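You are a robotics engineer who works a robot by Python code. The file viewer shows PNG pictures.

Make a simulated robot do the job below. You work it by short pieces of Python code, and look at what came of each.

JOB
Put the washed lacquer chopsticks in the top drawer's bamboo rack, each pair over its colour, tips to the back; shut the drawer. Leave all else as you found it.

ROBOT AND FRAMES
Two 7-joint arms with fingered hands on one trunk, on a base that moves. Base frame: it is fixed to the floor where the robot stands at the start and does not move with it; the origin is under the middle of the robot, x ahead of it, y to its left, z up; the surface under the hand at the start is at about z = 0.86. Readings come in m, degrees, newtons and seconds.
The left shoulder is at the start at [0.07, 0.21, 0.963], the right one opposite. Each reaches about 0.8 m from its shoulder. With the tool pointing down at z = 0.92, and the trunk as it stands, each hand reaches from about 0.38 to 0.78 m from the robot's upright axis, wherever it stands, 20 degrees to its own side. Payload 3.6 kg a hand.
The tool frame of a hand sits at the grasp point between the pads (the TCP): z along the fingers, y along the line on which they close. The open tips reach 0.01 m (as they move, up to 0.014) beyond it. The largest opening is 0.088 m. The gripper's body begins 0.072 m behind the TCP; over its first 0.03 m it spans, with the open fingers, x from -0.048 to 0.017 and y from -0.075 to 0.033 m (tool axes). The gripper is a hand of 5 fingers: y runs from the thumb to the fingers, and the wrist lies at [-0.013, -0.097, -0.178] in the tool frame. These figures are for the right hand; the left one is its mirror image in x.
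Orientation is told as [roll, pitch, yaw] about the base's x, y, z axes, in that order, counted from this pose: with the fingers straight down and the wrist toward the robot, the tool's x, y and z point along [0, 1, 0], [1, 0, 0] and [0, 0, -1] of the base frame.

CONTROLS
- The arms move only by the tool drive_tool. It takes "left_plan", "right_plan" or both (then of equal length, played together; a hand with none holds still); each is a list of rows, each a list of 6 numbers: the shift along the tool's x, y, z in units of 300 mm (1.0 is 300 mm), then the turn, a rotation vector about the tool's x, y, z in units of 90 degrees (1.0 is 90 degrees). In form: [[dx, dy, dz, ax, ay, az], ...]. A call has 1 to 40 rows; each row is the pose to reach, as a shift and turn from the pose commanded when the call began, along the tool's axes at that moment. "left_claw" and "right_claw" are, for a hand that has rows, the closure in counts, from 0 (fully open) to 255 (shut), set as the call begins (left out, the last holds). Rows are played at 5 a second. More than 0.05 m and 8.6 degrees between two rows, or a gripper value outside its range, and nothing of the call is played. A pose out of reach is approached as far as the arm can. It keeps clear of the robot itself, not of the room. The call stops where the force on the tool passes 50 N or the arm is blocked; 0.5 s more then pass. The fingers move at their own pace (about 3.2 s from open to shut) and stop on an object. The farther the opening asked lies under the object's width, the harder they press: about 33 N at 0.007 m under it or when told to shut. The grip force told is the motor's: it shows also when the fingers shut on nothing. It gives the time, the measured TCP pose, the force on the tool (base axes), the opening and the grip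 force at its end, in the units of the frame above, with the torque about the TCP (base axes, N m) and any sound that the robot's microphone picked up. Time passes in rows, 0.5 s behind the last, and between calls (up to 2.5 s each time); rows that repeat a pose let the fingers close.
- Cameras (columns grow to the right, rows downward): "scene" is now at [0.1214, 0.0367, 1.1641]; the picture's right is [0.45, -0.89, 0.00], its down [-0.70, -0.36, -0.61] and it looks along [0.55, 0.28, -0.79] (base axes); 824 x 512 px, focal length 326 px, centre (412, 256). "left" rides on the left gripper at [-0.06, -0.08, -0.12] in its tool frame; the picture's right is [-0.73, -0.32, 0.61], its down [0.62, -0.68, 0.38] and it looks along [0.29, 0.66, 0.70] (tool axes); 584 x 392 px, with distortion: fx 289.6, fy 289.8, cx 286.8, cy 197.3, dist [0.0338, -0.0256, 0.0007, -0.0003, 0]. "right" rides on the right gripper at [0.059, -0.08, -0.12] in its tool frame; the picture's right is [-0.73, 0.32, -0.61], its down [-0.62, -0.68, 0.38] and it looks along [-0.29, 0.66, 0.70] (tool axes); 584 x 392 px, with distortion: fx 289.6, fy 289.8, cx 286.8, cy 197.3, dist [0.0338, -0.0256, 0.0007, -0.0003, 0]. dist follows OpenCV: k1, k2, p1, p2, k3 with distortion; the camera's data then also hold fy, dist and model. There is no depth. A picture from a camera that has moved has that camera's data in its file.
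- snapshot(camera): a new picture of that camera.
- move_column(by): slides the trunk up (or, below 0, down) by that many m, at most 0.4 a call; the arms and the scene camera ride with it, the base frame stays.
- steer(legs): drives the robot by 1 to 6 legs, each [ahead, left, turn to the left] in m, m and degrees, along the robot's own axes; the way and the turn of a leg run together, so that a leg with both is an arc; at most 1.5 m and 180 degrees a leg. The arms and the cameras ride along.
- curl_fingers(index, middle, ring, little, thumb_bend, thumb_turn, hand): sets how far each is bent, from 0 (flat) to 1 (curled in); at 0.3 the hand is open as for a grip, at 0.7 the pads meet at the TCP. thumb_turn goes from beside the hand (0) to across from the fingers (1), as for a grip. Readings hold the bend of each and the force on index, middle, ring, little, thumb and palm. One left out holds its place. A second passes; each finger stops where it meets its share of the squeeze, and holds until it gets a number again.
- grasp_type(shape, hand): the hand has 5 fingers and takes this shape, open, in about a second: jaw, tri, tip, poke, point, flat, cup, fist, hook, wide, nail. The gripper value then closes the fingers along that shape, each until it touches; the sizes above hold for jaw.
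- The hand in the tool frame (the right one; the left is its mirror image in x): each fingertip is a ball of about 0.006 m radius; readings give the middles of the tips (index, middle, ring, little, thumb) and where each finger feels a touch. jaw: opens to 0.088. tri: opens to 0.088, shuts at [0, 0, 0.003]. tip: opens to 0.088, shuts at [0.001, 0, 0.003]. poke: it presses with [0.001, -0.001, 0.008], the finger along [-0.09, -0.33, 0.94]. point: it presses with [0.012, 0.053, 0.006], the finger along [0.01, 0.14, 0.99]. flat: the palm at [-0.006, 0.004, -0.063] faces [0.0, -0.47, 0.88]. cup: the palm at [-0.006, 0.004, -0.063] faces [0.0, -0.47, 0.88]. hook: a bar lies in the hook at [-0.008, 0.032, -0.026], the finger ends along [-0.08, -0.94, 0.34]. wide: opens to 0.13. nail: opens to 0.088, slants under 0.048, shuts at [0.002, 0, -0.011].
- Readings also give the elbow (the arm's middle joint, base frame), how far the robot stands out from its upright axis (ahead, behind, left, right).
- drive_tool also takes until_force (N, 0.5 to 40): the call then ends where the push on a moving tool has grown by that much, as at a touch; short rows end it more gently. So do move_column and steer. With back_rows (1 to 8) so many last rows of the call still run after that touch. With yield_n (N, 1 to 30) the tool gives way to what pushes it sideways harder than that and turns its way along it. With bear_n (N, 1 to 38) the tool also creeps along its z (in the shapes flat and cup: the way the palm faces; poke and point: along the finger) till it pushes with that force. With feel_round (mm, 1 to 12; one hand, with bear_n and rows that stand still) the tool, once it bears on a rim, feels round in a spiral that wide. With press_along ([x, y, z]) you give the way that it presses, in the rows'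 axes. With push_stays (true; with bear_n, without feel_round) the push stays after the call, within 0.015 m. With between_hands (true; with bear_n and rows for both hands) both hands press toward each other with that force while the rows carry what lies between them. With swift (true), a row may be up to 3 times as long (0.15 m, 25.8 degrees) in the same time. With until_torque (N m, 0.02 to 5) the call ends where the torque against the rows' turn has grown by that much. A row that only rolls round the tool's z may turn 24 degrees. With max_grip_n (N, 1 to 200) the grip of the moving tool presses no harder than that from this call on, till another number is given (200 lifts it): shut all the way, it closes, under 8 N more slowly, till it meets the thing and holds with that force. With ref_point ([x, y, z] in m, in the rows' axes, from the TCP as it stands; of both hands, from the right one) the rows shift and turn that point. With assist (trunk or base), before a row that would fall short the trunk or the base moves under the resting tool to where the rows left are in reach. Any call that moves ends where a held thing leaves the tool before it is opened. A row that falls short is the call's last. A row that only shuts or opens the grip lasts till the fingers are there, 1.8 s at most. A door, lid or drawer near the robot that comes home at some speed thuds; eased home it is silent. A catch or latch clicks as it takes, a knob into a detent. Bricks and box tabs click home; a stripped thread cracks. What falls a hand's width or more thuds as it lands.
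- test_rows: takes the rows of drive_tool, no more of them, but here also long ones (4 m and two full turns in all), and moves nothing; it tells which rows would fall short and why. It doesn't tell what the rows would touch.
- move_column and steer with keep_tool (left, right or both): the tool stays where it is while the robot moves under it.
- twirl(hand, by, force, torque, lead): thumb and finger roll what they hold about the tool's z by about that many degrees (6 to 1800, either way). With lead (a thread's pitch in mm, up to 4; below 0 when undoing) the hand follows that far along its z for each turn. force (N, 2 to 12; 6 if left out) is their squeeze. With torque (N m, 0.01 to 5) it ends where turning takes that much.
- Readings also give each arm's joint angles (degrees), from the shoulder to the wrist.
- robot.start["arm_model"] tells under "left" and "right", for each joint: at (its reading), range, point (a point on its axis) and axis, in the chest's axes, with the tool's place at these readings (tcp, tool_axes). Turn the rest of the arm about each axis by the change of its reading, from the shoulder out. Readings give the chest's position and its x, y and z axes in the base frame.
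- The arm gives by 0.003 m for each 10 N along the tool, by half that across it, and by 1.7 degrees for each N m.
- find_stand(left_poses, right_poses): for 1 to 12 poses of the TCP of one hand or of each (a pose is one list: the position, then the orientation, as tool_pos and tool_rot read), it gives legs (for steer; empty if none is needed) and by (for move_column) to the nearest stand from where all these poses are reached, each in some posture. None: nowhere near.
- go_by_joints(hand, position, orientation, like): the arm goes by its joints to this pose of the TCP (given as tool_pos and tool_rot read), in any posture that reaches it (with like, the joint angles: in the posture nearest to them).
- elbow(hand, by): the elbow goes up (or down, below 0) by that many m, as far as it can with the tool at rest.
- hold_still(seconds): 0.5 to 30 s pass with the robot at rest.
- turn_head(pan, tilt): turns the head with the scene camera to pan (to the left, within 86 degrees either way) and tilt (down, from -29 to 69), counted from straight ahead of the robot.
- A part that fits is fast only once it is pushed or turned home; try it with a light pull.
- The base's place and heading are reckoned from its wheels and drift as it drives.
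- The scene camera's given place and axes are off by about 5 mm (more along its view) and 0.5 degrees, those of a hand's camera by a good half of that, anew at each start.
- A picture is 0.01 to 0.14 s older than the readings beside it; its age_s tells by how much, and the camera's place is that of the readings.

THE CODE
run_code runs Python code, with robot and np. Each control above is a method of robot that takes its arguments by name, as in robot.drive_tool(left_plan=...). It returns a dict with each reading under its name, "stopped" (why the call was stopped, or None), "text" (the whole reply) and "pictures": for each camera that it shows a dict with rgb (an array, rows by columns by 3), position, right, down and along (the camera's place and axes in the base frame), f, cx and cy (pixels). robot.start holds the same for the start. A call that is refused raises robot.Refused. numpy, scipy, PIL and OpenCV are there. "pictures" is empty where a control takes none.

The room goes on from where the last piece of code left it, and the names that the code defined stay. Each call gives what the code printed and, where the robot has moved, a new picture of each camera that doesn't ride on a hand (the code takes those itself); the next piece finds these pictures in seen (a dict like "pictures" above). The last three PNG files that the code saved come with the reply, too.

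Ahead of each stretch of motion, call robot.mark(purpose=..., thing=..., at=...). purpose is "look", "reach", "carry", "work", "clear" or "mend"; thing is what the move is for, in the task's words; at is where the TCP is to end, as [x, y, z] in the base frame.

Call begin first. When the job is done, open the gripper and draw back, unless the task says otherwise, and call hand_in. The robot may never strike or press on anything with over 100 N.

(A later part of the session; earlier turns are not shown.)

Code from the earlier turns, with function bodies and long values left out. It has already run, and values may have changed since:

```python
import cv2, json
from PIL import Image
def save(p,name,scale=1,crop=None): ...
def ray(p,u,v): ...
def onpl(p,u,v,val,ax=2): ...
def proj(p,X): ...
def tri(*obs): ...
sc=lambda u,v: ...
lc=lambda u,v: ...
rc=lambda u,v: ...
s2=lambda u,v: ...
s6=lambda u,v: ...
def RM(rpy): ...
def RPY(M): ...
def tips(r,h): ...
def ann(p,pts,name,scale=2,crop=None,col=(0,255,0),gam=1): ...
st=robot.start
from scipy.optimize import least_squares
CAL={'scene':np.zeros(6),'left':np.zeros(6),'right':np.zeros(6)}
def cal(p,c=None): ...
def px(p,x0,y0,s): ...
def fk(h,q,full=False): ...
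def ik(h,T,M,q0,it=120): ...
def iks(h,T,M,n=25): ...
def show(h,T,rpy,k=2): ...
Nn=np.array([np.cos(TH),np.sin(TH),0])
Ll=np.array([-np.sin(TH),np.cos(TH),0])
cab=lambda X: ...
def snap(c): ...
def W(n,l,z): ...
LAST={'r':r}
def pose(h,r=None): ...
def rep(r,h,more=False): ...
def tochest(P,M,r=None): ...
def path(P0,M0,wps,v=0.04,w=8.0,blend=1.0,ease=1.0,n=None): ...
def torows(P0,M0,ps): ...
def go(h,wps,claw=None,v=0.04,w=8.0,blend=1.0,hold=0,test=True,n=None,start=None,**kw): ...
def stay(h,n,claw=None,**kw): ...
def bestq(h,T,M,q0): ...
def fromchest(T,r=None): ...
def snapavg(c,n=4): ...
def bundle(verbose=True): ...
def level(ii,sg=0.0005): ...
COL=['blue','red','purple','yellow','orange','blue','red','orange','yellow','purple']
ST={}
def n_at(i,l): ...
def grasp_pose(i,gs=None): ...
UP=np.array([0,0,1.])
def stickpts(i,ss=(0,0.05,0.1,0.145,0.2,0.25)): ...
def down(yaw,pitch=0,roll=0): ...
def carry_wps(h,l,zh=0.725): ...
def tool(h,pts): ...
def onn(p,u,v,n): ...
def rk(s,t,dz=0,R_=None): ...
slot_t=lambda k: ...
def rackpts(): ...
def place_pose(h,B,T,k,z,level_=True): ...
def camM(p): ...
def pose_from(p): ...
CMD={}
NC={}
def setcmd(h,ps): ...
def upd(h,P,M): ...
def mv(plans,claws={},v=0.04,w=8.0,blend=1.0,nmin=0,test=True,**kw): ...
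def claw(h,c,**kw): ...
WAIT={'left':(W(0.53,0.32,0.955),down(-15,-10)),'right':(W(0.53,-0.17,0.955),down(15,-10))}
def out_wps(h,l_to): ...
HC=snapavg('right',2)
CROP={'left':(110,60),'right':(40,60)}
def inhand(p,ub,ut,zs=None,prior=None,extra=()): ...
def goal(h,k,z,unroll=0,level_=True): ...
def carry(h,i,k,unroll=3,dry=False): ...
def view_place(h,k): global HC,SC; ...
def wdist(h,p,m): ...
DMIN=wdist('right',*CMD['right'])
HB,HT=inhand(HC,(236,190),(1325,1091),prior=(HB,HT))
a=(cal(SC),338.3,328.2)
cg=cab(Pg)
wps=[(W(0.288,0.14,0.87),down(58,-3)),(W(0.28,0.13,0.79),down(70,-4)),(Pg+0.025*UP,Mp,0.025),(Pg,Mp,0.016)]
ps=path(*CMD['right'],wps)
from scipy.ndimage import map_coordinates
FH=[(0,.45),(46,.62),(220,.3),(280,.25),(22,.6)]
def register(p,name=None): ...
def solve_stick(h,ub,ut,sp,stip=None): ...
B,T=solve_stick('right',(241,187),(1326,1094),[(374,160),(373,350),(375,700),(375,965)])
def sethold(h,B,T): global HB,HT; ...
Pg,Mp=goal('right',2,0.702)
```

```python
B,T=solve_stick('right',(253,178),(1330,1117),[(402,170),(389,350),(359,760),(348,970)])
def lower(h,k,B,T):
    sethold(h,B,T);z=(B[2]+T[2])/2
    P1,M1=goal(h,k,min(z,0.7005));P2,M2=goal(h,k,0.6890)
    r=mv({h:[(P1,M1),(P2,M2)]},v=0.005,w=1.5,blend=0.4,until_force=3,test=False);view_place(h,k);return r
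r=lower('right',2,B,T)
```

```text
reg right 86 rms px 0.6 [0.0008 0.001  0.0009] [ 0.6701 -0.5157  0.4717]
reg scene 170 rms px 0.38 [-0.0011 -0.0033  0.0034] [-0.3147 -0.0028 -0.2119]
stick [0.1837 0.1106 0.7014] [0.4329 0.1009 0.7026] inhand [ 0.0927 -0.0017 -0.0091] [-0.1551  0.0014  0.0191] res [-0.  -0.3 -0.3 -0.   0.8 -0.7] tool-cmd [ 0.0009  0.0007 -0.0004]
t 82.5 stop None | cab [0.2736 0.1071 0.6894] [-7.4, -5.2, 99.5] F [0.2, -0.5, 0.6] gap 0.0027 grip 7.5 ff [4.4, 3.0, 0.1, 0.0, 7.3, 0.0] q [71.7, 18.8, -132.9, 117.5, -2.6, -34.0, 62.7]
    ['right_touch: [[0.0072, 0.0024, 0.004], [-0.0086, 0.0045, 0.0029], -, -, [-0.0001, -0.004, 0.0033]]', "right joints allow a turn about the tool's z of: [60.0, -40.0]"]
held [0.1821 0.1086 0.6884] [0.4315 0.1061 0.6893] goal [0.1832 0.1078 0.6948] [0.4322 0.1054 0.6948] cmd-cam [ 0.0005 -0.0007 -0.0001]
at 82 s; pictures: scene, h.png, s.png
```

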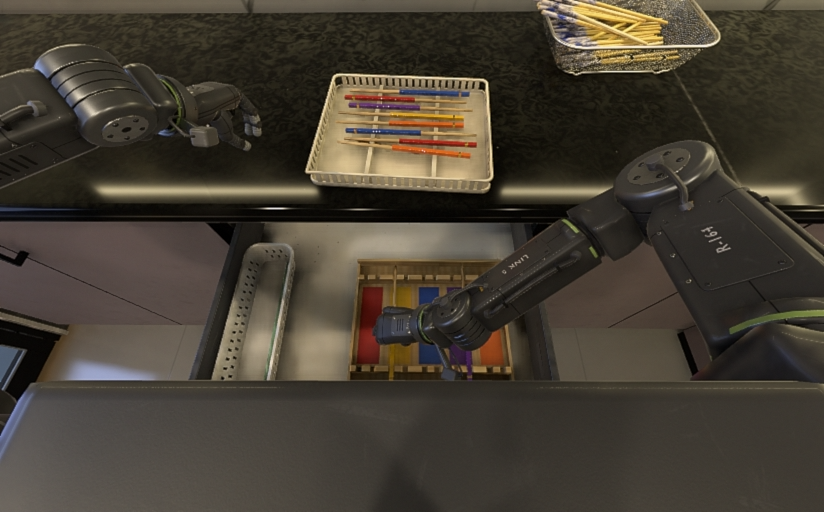

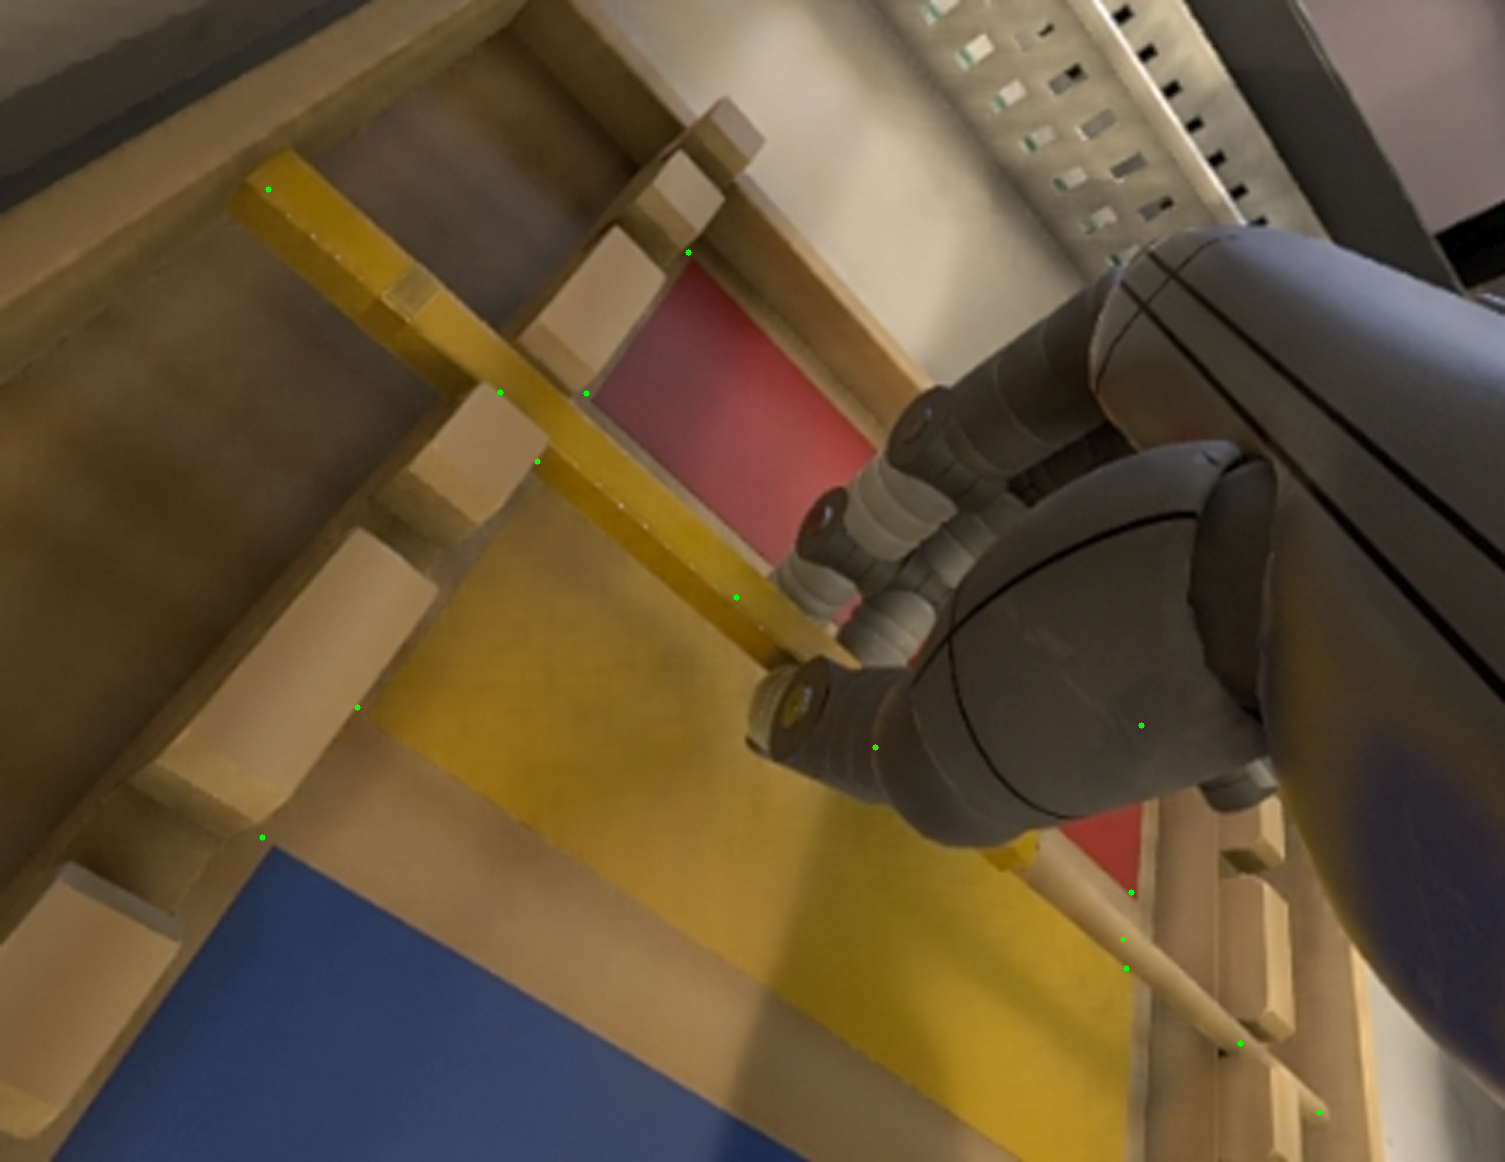

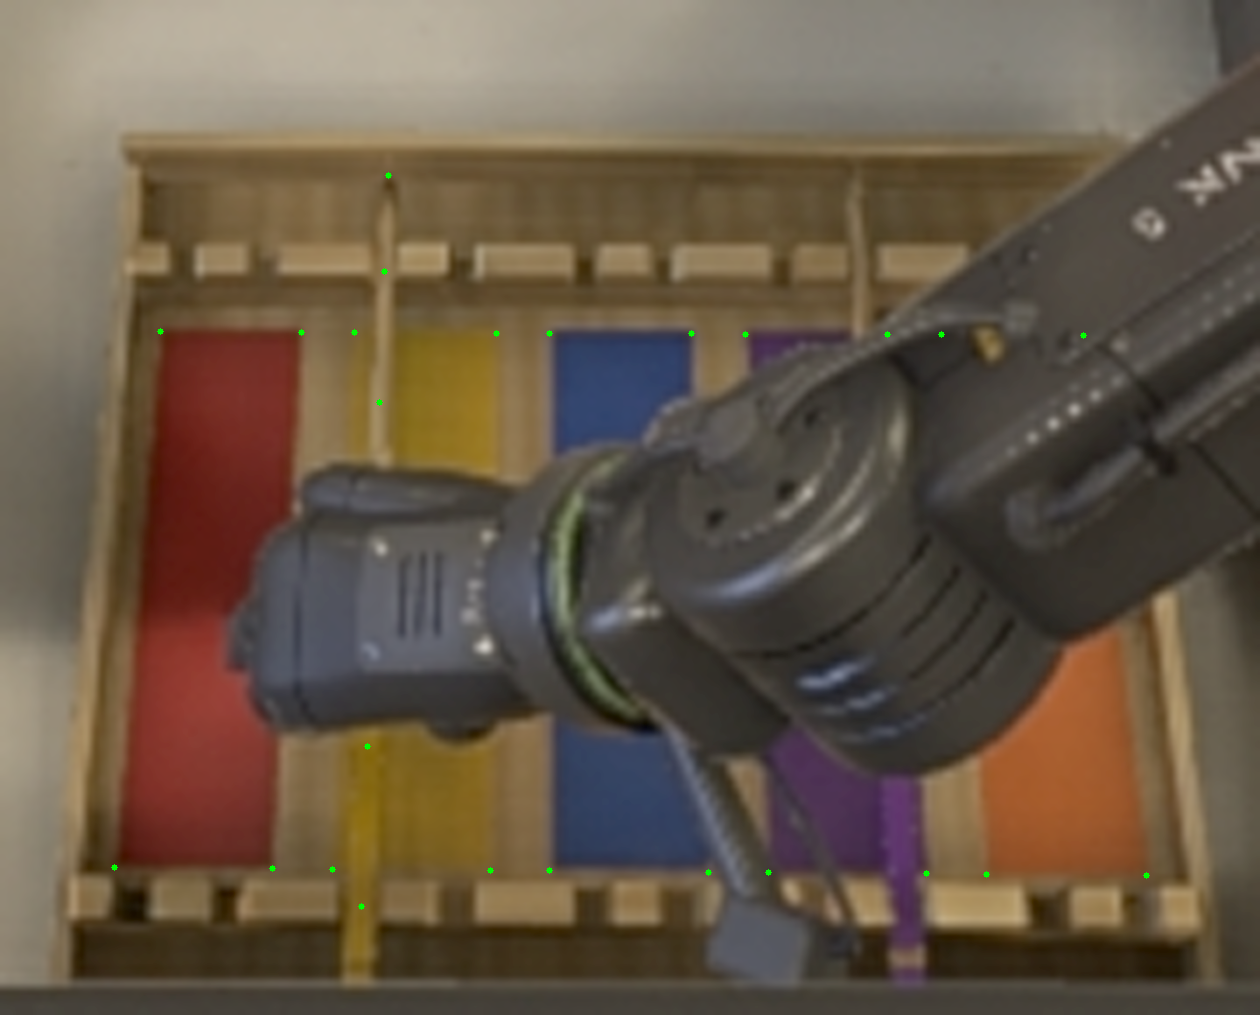

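```python
def cmask(img,col):
    hs=cv2.cvtColor(img.astype(np.float32)/255,cv2.COLOR_RGB2HSV);H,S_,V=hs[...,0],hs[...,1],hs[...,2]
    m={'blue':(H>200)&(H<245)&(S_>.3),'purple':(H>255)&(H<320)&(S_>.25),'red':((H<12)|(H>340))&(S_>.5),'orange':(H>12)&(H<31)&(S_>.66),'yellow':(H>36)&(H<56)&(S_>.72)}[col]
    return m&(V>.12)
def fit_tray(p,i,tol=0.012):
    q=cal(p);B,T=ST[i];d=T-B;d[2]=0;d/=np.linalg.norm(d);nn=np.cross(UP,d);nn*=np.sign(nn@Nn)
    ss=np.arange(-0.015,0.15,0.0005);ts=np.arange(-tol,tol,0.0002)
    G=B+ss[:,None,None]*d+ts[None,:,None]*nn;G[...,2]=0.8799-0.0044*ss[:,None]
    uv=proj(q,G.reshape(-1,3)).reshape(len(ss),len(ts),2).astype(np.float32)
    im=cv2.remap(p['rgb'],uv[...,0],uv[...,1],cv2.INTER_LINEAR);m=cmask(im,COL[i])
    rows=[(s,ts[k][0],ts[k][-1],k.sum()*0.0002) for s,k in zip(ss,m) if k.sum()>15 and not k[0] and not k[-1]];R_=np.array(rows);w_=R_[:,2]-R_[:,1]
    ok=(np.abs(w_-np.median(w_))<0.0015)&(R_[:,0]>R_[0,0]+0.004)
    s=least_squares(lambda x:(x[0]+x[1]*R_[ok,0]-(R_[ok,1]+R_[ok,2])/2)/0.0003,[0,0],loss='soft_l1');t0,sl=s.x
    c=q['position']-B;s0=R_[0,0]+abs(c@d)/c[2]*0.0037*0.8
    B2=B+s0*d+(t0+sl*s0)*nn;B2[2]=0.8799;d2=d+sl*nn;d2/=np.linalg.norm(d2);T2=B2+0.2495*d2;T2[2]=0.8788
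    print('fit',p['cam'],i,'n',ok.sum(),'w',round(np.median(w_),4),'ds',round(s0,4),'dn at grip',round(t0+sl*0.103,4),'dyaw',round(np.degrees(sl),2))
    return B2,T2
GS=0.103;PT=-6
for i in range(7): ST[i]=(ST[i][0]-0.0018*Nn-0.0007*Ll,ST[i][1]-0.0018*Nn-0.0007*Ll)
ST[7]=(W(0.5605,-0.041,0.8799),W(0.5965,0.208,0.8788))
f6=fit_tray(SC,6);f5=fit_tray(SC,5);f7=fit_tray(SC,7)
def hover_wps(i):
    g,yw=grasp_pose(i);Mg=RM([0,PT,yw]);return g,[(g-0.008*Nn+0.05*UP,Mg),(g-0.003*Nn+0.022*UP,Mg,0.02)]
def view_tray(h,i,pic=True):
    global HC
    HC=snapavg(h,2);ST[i]=fit_tray(HC,i);P,M=pose_from(HC);print('cmd-cam',cab(CMD[h][0]-P),'grip',cab(grasp_pose(i)[0]),grasp_pose(i)[1])
    if pic: ann(cal(HC),stickpts(i)+(stickpts(i-1) if i else []),'h.png',2.2,(110,30,540,392) if h=='left' else (40,30,470,392))
robot.mark(purpose='clear',thing='yellow lacquer chopstick',at=WAIT['right'][0].tolist())
r=claw('right',214)
g,wl=hover_wps(7)
robot.mark(purpose='reach',thing='orange lacquer chopstick',at=g.tolist())
wr=out_wps('right',-0.17)+[WAIT['right']]
print([round(wdist('right',p,m)-DMIN,3) for p,m in path(*CMD['right'],wr)])
wl=[(W(0.55,0.26,0.95),down(-12,-8),0.012)]+wl
N=max(len(path(*CMD['right'],wr)),len(path(*CMD['left'],wl)))
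print([round(np.linalg.norm(a[0]-b[0]),2) for a,b in zip(path(*CMD['right'],wr,n=N),path(*CMD['left'],wl,n=N))])
r=mv({'right':wr,'left':wl});view_tray('left',7)
```

```text
fit scene 6 n 229 w 0.0092 ds 0.002 dn at grip 0.0011 dyaw 0.19
fit scene 5 n 221 w 0.0088 ds 0.0031 dn at grip 0.0008 dyaw 0.16
fit scene 7 n 216 w 0.0132 ds 0.0028 dn at grip 0.0011 dyaw 1.3
t 84.1 stop None | cab [0.2736 0.107  0.6895] [-7.5, -5.2, 99.5] F [-0.6, 0.3, 0.7] gap 0.0135 grip 0.1 ff [0.1, 0.1, 0.0, 0.0, 0.1, 0.0] q [71.7, 18.8, -132.9, 117.5, -2.6, -34.0, 62.7]
    ['left_mean force: [-0.19, -0.21, -0.05]', 'right_mean force: [0.08, -0.08, -0.02]', "right joints allow a turn about the tool's z of: [60.0, -40.0]"]
    tips [[0.007, 0.0128, 0.0036], [-0.0077, 0.0125, 0.0028], [-0.0209, -0.0058, -0.0492], [-0.0308, -0.0073, -0.0542], [0.0006, -0.0144, 0.0034]] bend [0.62, 0.64, 0.97, 0.98, 0.64, 1.0] elbow [ 0.354  -0.2289  1.0231]
[np.float64(0.116), np.float64(0.108), np.float64(0.095), np.float64(0.078), np.float64(0.059), np.float64(0.043), np.float64(0.032), np.float64(0.028), np.float64(0.029), np.float64(0.035), np.float64(0.043), np.float64(0.052), np.float64(0.061), np.float64(0.072), np.float64(0.085), np.float64(0.096), np.float64(0.099)]
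[np.float64(0.42), np.float64(0.41), np.float64(0.4), np.float64(0.38), np.float64(0.36), np.float64(0.34), np.float64(0.32), np.float64(0.3), np.float64(0.27), np.float64(0.24), np.float64(0.22), np.float64(0.2), np.float64(0.19), np.float64(0.19), np.float64(0.21), np.float64(0.23), np.float64(0.24)]
t 88.7 stop None | cab [ 0.529  -0.1696  0.9557] [0.0, -10.2, 26.7] F [-0.3, -0.5, 0.7] gap 0.0135 grip 0.0 ff [0.0, 0.0, 0.0, 0.0, 0.0, 0.1] q [113.6, 66.8, -121.4, 122.7, 52.4, -44.1, 58.7]
    ["left joints allow a turn about the tool's z of: [120.0, -90.0]", "right joints allow a turn about the tool's z of: [130.0, -20.0]"]
t 88.7 stop None | cab [0.5741 0.0603 0.9028] [0.0, -6.2, 3.2] F [-0.5, -0.3, 0.0] gap 0.0136 grip 0.2 ff [0.0, 0.0, 0.0, 0.0, 0.0, 0.0] q [88.5, 23.5, -99.8, 101.3, 42.7, -69.2, 82.6]
    ["left joints allow a turn about the tool's z of: [120.0, -90.0]", "right joints allow a turn about the tool's z of: [130.0, -20.0]"]
fit left 7 n 184 w 0.0114 ds 0.0029 dn at grip 0.0009 dyaw 1.26
cmd-cam [-0.0008  0.0004 -0.0006] grip [0.5766 0.0636 0.8794] 1.7624478509734152
at 89 s; pictures: scene, h.png
```

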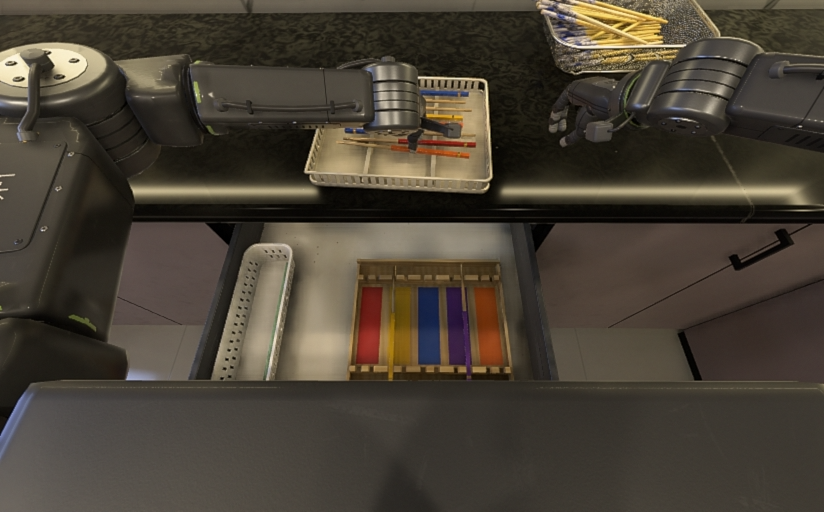

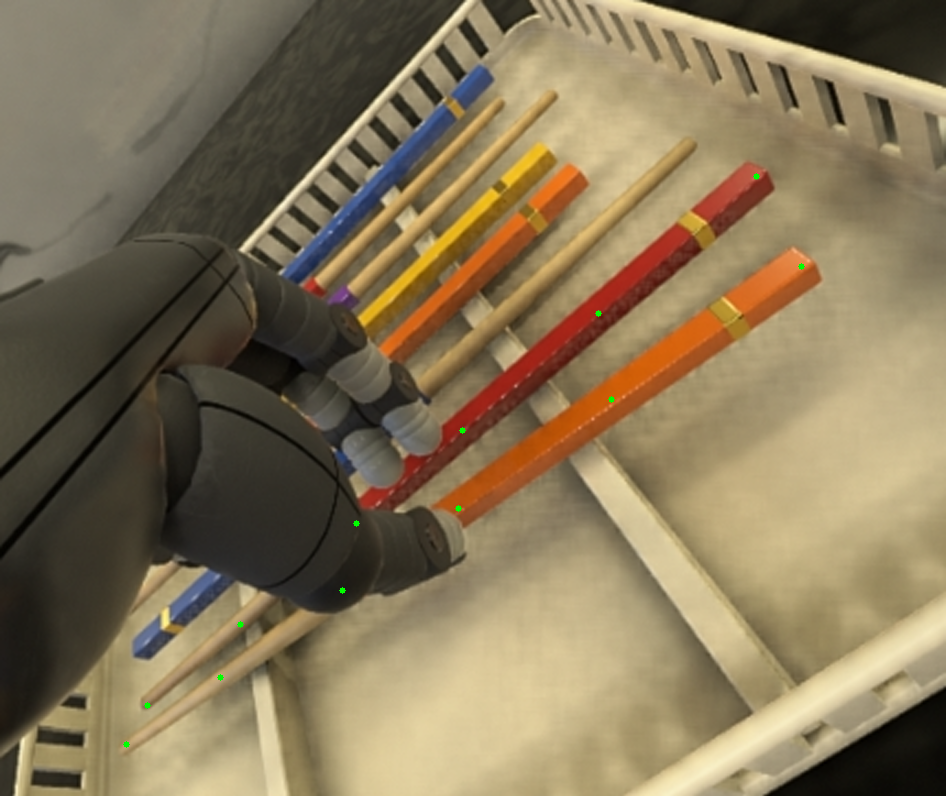

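```python
def pick(h,i,e1=-0.0025,e2=-0.003,pt=None,force=10):
    global HB,HT,HC
    g,yw=grasp_pose(i);Mg=RM([0,PT if pt is None else pt,yw]);P,M=pose_from(HC);CMD[h]=(P,M);NC[h]=4
    r=mv({h:[(g+e1*Nn+0.009*UP,Mg,0.007),(g+e2*Nn+0.0022*UP,Mg,0.005)]},blend=0.4,test=False,until_force=4)
    if r['stopped']: raise RuntimeError('stopped')
    r=claw(h,255,max_grip_n=force)
    if not(0.002<r[h+'_finger_gap']<0.006 and min(r[h+'_finger forces'][:2])>1.5): 
        HC=snap(h);ann(cal(HC),[],'h.png',3.5,(110,60,540,392) if h=='left' else (40,60,470,392));raise RuntimeError('grip')
    sg=1 if h=='left' else -1
    HB,HT=np.array([-GS*sg,0,0.002]),np.array([(0.2495-GS)*sg,0,0.003])
def carry(h,i,k,unroll=2,zh=0.713):
    Pg,Mp=goal(h,k,zh,unroll);P,M=CMD[h];c=cab(P);cg=cab(Pg);sg=-1 if h=='left' else 1;pt=RPY(Mp)[1]
    for m_ in np.arange(-0.05,0.14,0.01):
        lv=0.058+sg*max(m_,sg*((c[1]+2*cg[1])/3-0.058));l2=(lv+cg[1])/2
        if h=='left': lv=max(lv,-0.03);l2=max(l2,-0.055)
        wps=[(W(c[0],c[1],0.925),M,0.014),(W(0.42,(c[1]+lv)/2,0.922),down(sg*33,pt/2)),(W(cg[0]+0.012,lv,0.888),down(sg*53,0)),(W(cg[0]+0.002,l2,0.79),down(sg*67,pt/2)),(Pg+0.02*UP,Mp,0.025),(Pg,Mp,0.016)]
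        ps=path(P,M,wps,n=80)
        if min(wdist(h,p,m) for p,m in ps)>DMIN+0.022: break
    E=np.array([np.r_[cab(p+m@HB),cab(p+m@HT)] for p,m in ps])
    lo=(E[:,5]<0.875)&(E[:,5]>0.81);print('via l',round(lv,3),'goal',cg,'tip n max at edge',E[lo,3].max().round(3),'tip z over counter',E[(E[:,3]>0.44)&(E[:,3]<0.5),5].min().round(3),'butt n min',E[:,0].min().round(3),'butt l',E[E[:,2]<0.82,1].min().round(3),E[E[:,2]<0.82,1].max().round(3))
    assert E[lo,3].max()<0.432 and E[:,0].min()>0.175
    robot.mark(purpose='carry',thing=COL[i]+' lacquer chopstick',at=(Pg-(zh-0.689)*UP).tolist())
    return mv({h:wps})
def rep(r,h,more=False):
    LAST['r']=r
    print(h,'t',r['clock'],'stop',r['stopped'],cab(r[h+'_tool_pos']),r[h+'_tool_rot'],'F',r[h+'_force'],'gap',r[h+'_finger_gap'],'ff',r[h+'_finger forces'],'q',np.round(r[h+'_joint angles']).astype(int))
    ks=set(st.keys());ex=[l for l in r['text'].split('\n') if l.split(':')[0] not in ks and l.strip() and not any(w in l for w in('joints allow','mean force','_touch'))]
    if ex: print('   ',ex)
    return r
pick('left',7,-0.003,-0.005);r=carry('left',7,8);view_place('left',8)
```

```text
left t 90.3 stop None [0.572  0.0662 0.8816] [-0.1, -5.7, 1.6] F [-0.6, -0.1, 3.8] gap 0.0137 ff [0.0, 3.2, 0.0, 0.0, 0.0, 0.0] q [  86   24 -101  101   41  -67   82]
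left t 91.8 stop None [0.572  0.0653 0.8792] [0.1, -5.7, 1.7] F [-0.1, -0.1, -0.2] gap 0.004 ff [4.5, 5.8, 0.1, 0.1, 10.2, 0.0] q [  86   24 -101  101   41  -67   81]
via l -0.027 goal [ 0.2842 -0.073   0.7154] tip n max at edge 0.419 tip z over counter 0.897 butt n min 0.181 butt l -0.09 -0.072
left t 96.3 stop None [ 0.2824 -0.0729  0.7164] [-0.1, -3.9, -79.4] F [0.5, -0.9, 0.6] gap 0.0021 ff [4.4, 5.2, 0.0, 0.0, 9.5, 0.0] q [  70    9 -120  107   33  -30   38]
held [ 0.1774 -0.0728  0.7145] [ 0.4268 -0.0762  0.713 ] goal [ 0.1815 -0.0722  0.6948] [ 0.4304 -0.0746  0.6948] cmd-cam [ 0.0035  0.0011 -0.0007]
at 96 s; pictures: scene, h.png, s.png
```

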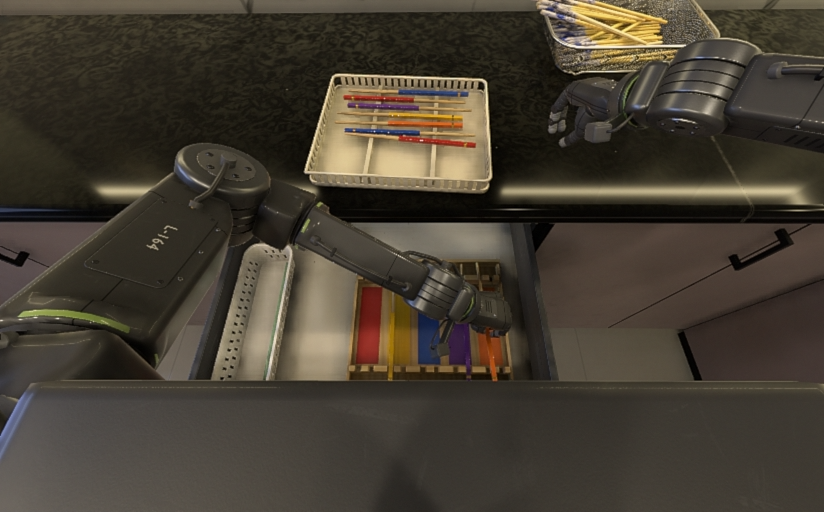

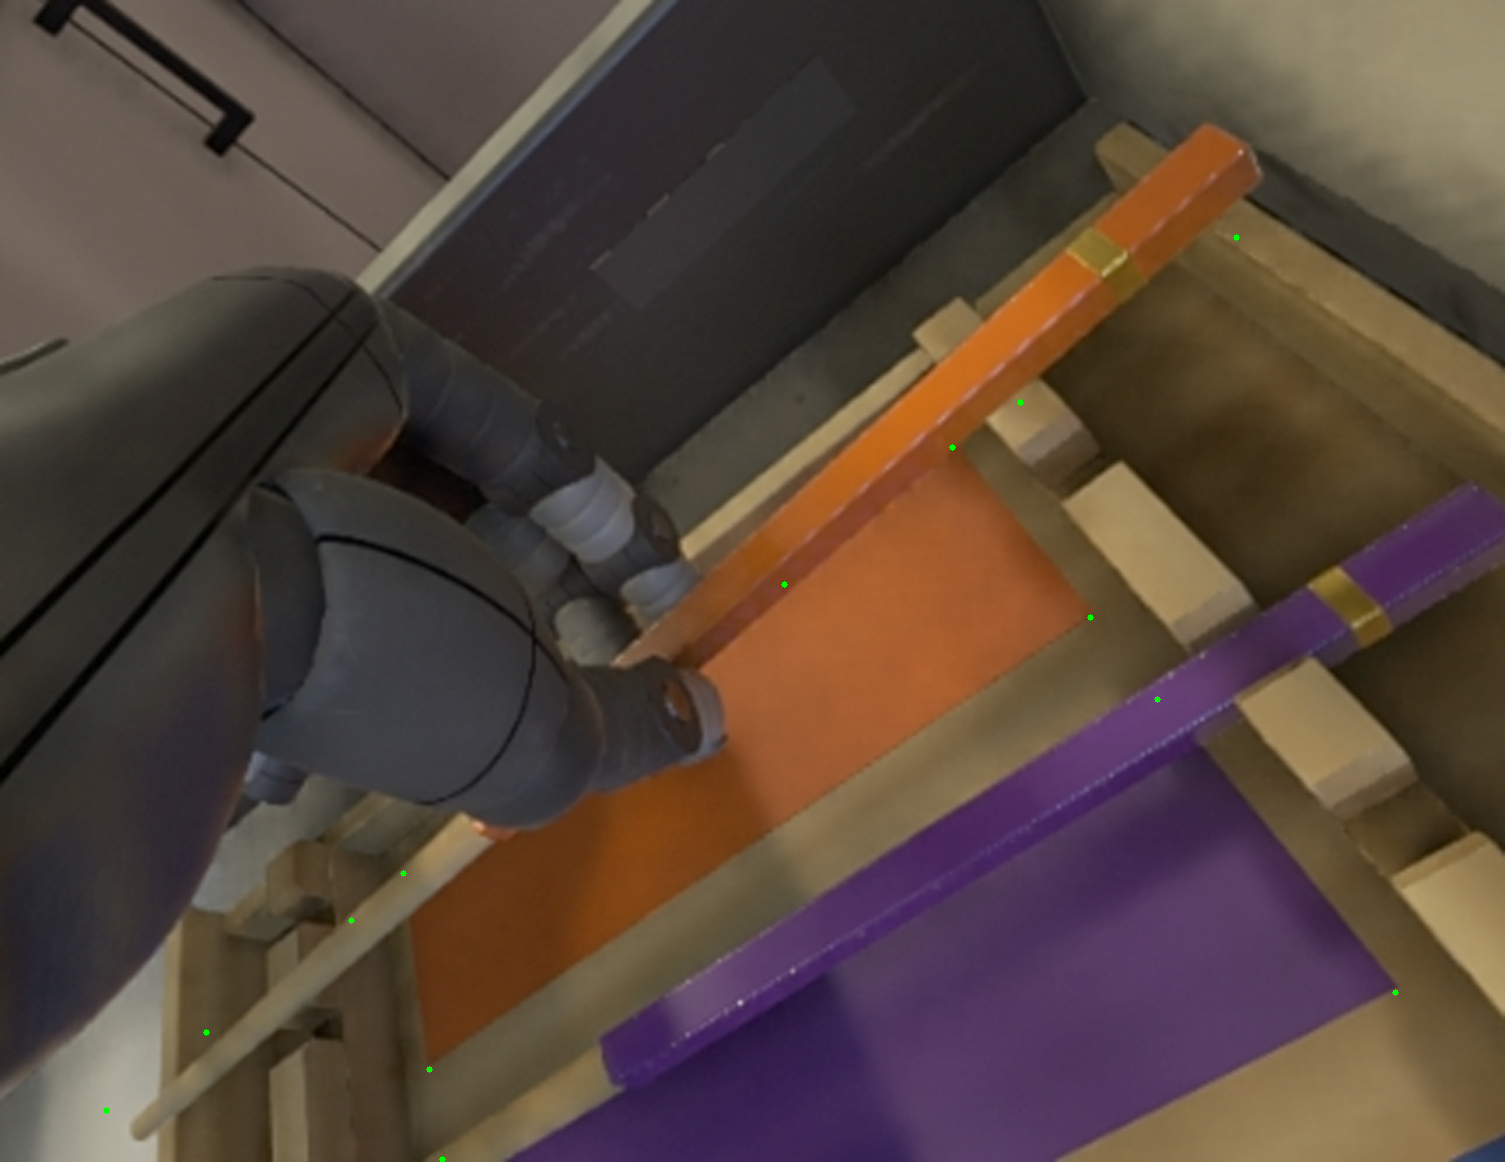

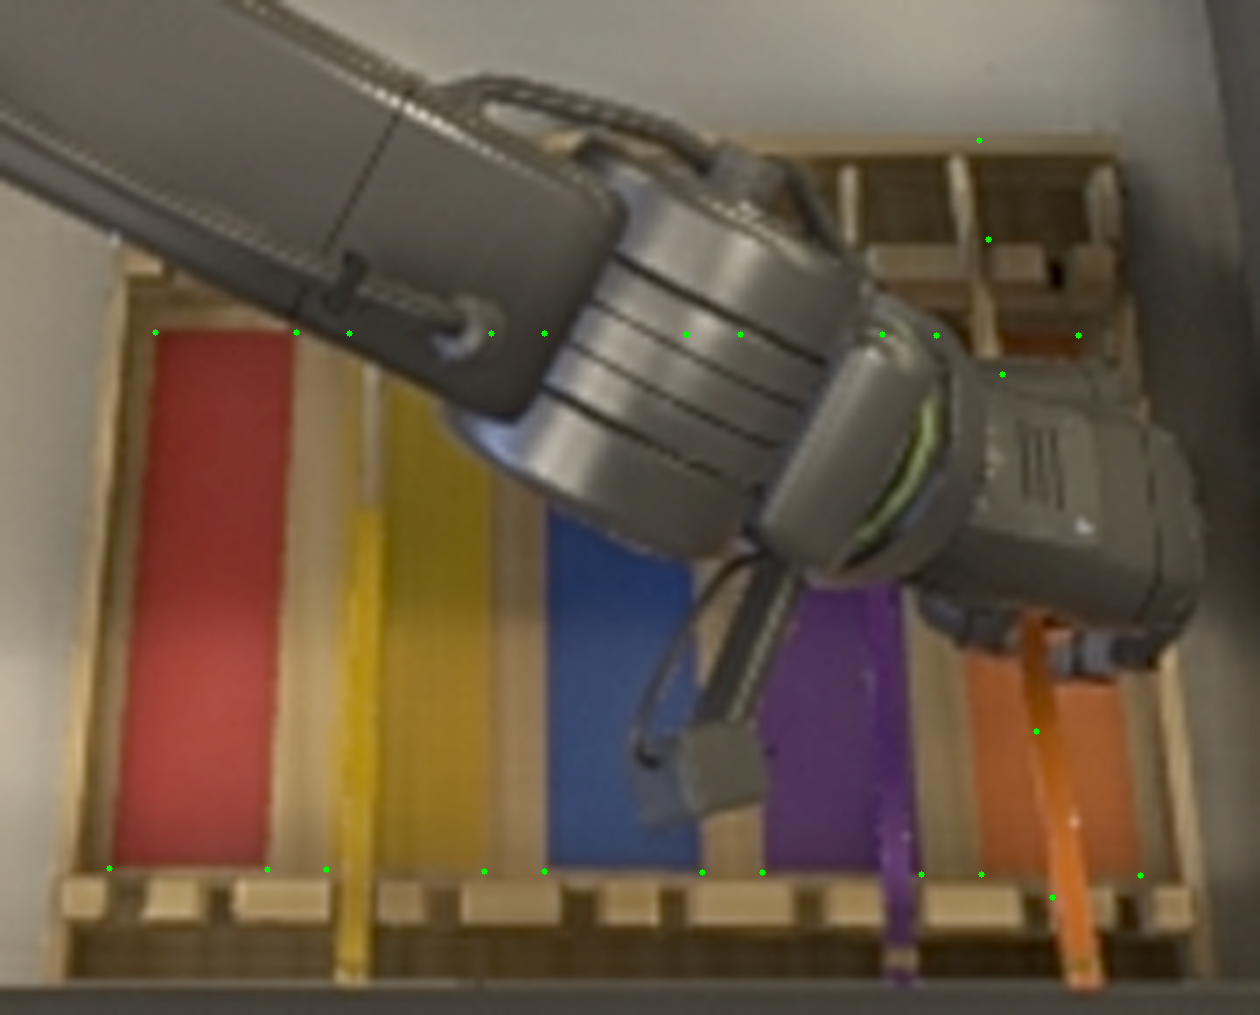

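```python
def view_place(h,k,small=False):
    global HC,SC
    HC=snapavg(h,2);SC=snapavg('scene',2)
    if small:
        a=ann(HC,[],None,2,(110,60,540,392) if h=='left' else (40,60,470,392),gam=.8);b=ann(SC,[],None,4,(300,64,510,230))
        Image.fromarray(np.hstack([a,b])).save('h.png')
    else:
        ann(HC,[],'h.png',3.5,(110,60,490,392) if h=='left' else (40,60,470,392),gam=.8);ann(SC,[],'s.png',7,(340,240,520,385),gam=.75)
def lower(h,k,B,T):
    sethold(h,B,T);z=(B[2]+T[2])/2
    P1,M1=goal(h,k,min(z,0.7025));P2,M2=goal(h,k,0.6890)
    r=mv({h:[(P1,M1),(P2,M2)]},v=0.005,w=1.5,blend=0.4,until_force=3,test=False);view_place(h,k,True);return r
B,T=solve_stick('left',(1236,153),(138,1135),[(959,170),(986,345),(1037,650),(1083,970)])
r=lower('left',8,B,T)
```

```text
reg left 72 rms px 0.25 [-0.0007  0.0016  0.0005] [ 0.2043  0.1699 -0.1502]
reg scene 208 rms px 0.4 [-0.0022 -0.0023  0.002 ] [-0.1862  0.0567 -0.3468]
stick [ 0.1757 -0.0782  0.7187] [ 0.4244 -0.0674  0.7095] inhand [-0.1054  0.0062 -0.002 ] [ 0.1431 -0.009   0.0045] res [-0.4 -0.2  0.6  0.7 -0.9  0.7] tool-cmd [-0.0026 -0.0008 -0.    ]
left t 98.2 stop None [ 0.2883 -0.0728  0.6885] [2.3, -3.7, -82.6] F [-0.5, -0.7, -0.3] gap 0.0021 ff [4.9, 5.6, 0.0, 0.1, 9.5, 0.0] q [  68    7 -122  102   31  -26   35]
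at 98 s; pictures: scene, h.png
```

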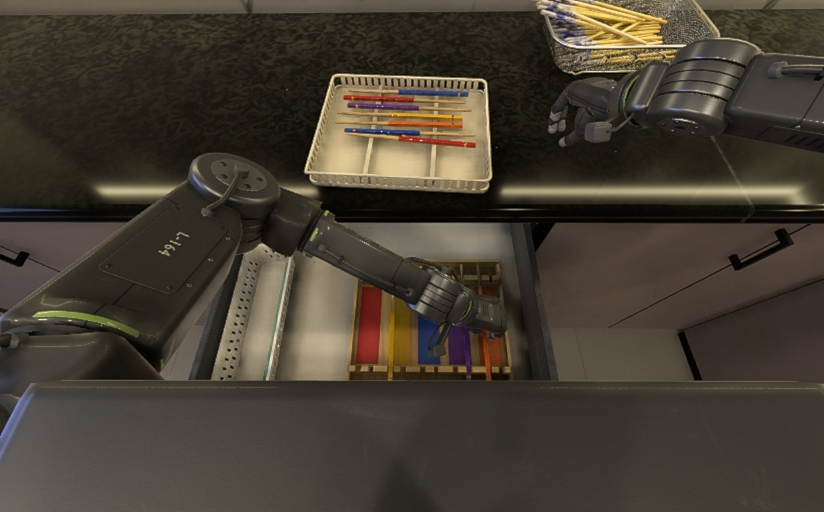

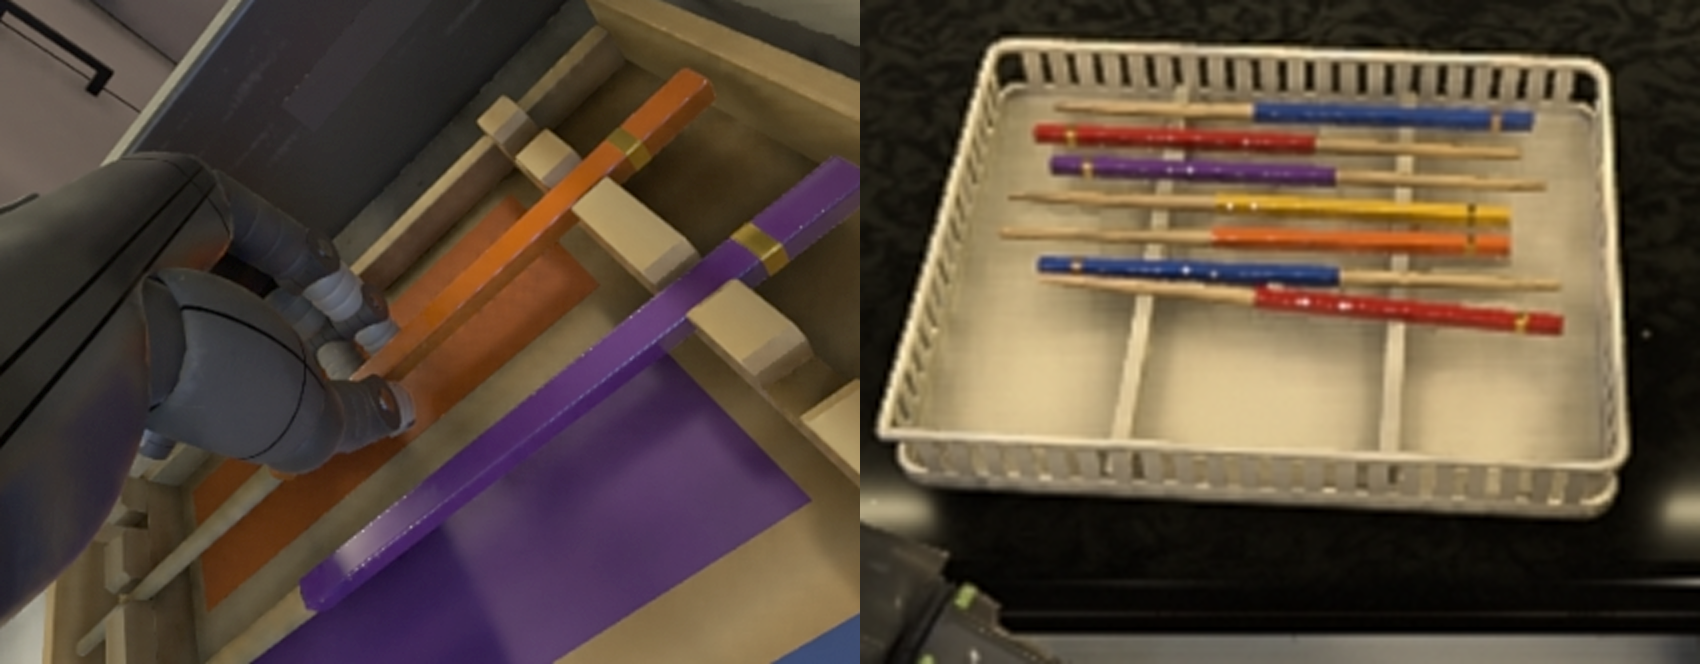

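```python
a=px(cal(SC),300,64,4);ST[6]=(onpl(*a(1563-860,324),0.8799),onpl(*a(1038-860,280),0.8788));ST[6]=fit_tray(SC,6);ST[5]=fit_tray(SC,5)
g,wl=hover_wps(6);print(cab(g),n_at(5,cab(g)[1])-cab(g)[0])
robot.mark(purpose='clear',thing='orange lacquer chopstick',at=(CMD['left'][0]+0.035*UP).tolist())
r=claw('left',214)
robot.mark(purpose='reach',thing='red lacquer chopstick',at=g.tolist())
wl=out_wps('left',cab(g)[1])+wl;print(min(wdist('left',p,m)-DMIN for p,m in path(*CMD['left'],wl)))
r=mv({'left':wl});view_tray('left',6);print(n_at(5,cab(grasp_pose(6)[0])[1]))
```

```text
fit scene 6 n 191 w 0.0102 ds 0.0028 dn at grip 0.0011 dyaw 0.84
fit scene 5 n 197 w 0.0086 ds 0.0031 dn at grip 0.0008 dyaw -0.62
[0.6019 0.0507 0.8794] 0.018616283045363002
left t 99.8 stop None [ 0.2885 -0.0724  0.6884] [2.3, -3.7, -82.6] F [-0.1, 0.8, -0.1] gap 0.0127 ff [0.0, 0.0, 0.0, 0.0, 0.1, 0.1] q [  68    7 -122  102   31  -26   35]
0.08897922229996491
left t 103.7 stop None [0.5984 0.049  0.8983] [0.0, -6.1, 2.8] F [-0.5, 0.3, -0.2] gap 0.0127 ff [0.0, 0.0, 0.1, 0.0, 0.0, 0.1] q [ 86  20 -97  94  43 -68  77]
fit left 6 n 161 w 0.0098 ds -0.0011 dn at grip -0.0015 dyaw 0.07
cmd-cam [0.0014 0.0016 0.001 ] grip [0.6002 0.0498 0.8794] 2.602875182618478
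0.6204345704828774
at 104 s; pictures: scene, h.png
```

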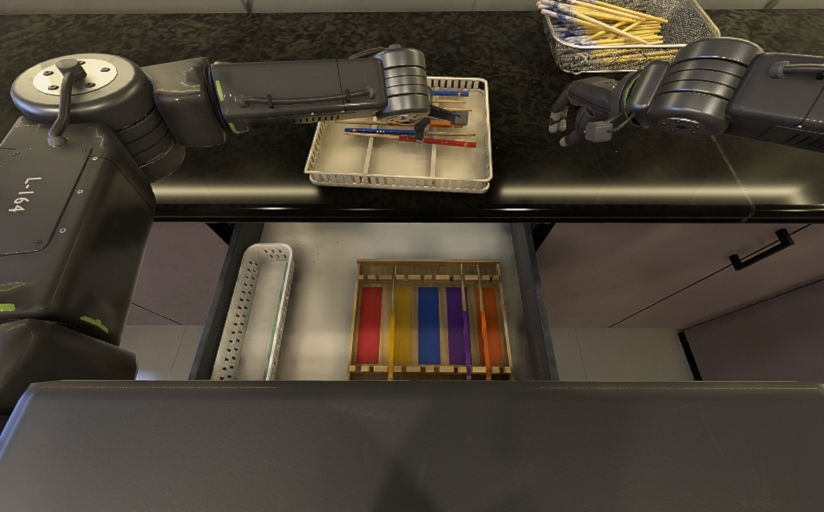

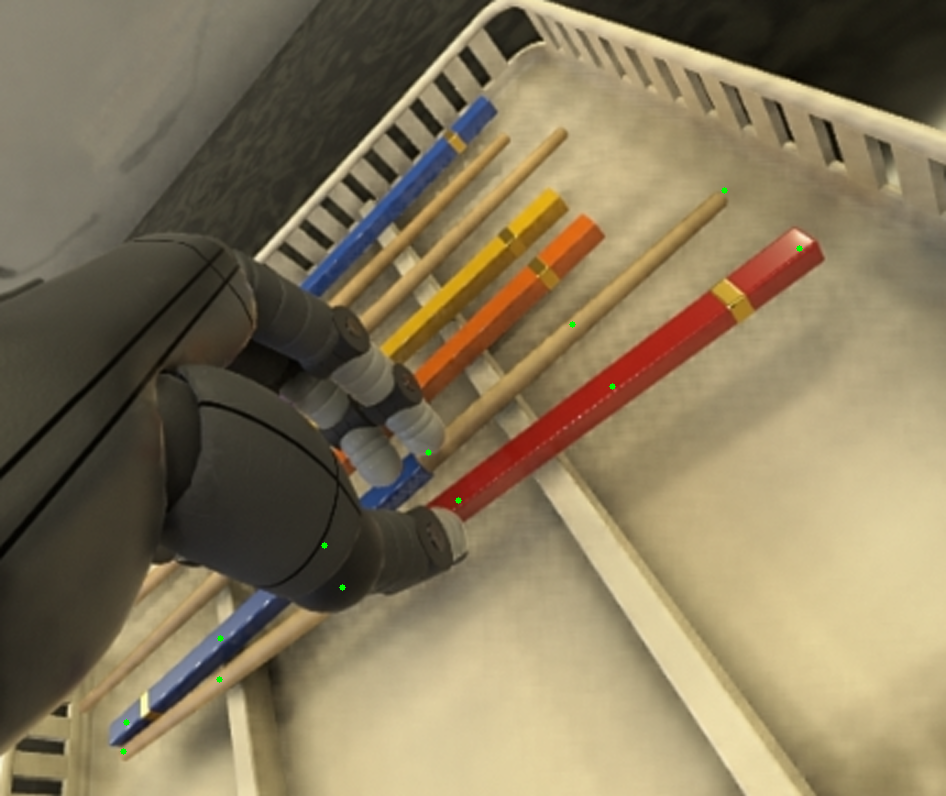

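```python
NOM={'left':(np.array([-0.1045,0.006,0.0]),np.array([0.1445,-0.0087,0.0035])),'right':(np.array([0.1035,-0.002,0.0]),np.array([-0.146,0.004,0.005]))}
def pick(h,i,rake=False,e=-0.0025,pt=None,force=10,dyaw=0):
    global HB,HT,HC
    g,yw=grasp_pose(i);Mg=RM([0,PT if pt is None else pt,yw+dyaw]);P,M=pose_from(HC);CMD[h]=(P,M);NC[h]=4
    wps=[(g+e*Nn+0.011*UP,Mg,0.007),(g+(e-0.0005)*Nn+0.0028*UP,Mg,0.005)]
    if rake: wps=[(g-0.004*Nn+0.0075*UP,Mg,0.006),(g-0.011*Nn+0.006*UP,Mg,0.0035),(g-0.010*Nn+0.0028*UP,Mg,0.0035)]
    r=mv({h:wps},blend=0.4,test=False,until_force=4)
    if r['stopped']: raise RuntimeError('stopped')
    r=claw(h,255,max_grip_n=force)
    if not(0.0012<r[h+'_finger_gap']<0.006 and min(r[h+'_finger forces'][:2])>1.5): 
        HC=snap(h);ann(cal(HC),[],'h.png',2.5,(110,60,540,392) if h=='left' else (40,60,470,392));raise RuntimeError('grip')
    HB,HT=NOM[h]
pick('left',6,rake=True);r=carry('left',6,1);view_place('left',1)
```

```text
left t 105.2 stop None [0.5914 0.0517 0.8841] [0.0, -6.1, 2.8] F [-1.0, -0.5, 0.7] gap 0.0127 ff [0.1, 0.1, 0.1, 0.0, 0.0, 0.0] q [ 84  21 -97  95  41 -67  79]
left t 106.6 stop None [0.5914 0.0517 0.8838] [0.0, -6.2, 2.8] F [0.4, -0.3, 1.3] gap 0.0023 ff [5.8, 4.5, 0.1, 0.0, 10.1, 0.0] q [ 84  21 -97  95  41 -67  79]
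via l -0.03 goal [0.288  0.1427 0.7145] tip n max at edge 0.418 tip z over counter 0.898 butt n min 0.183 butt l -0.017 0.144
left t 112.1 stop None [0.2887 0.1444 0.716 ] [0.9, -4.1, -82.8] F [0.1, -0.7, -0.3] gap 0.0026 ff [5.4, 4.5, 0.0, 0.0, 10.0, 0.0] q [  86   42 -143  123   17   -9   35]
at 112 s; pictures: scene, h.png, s.png
```

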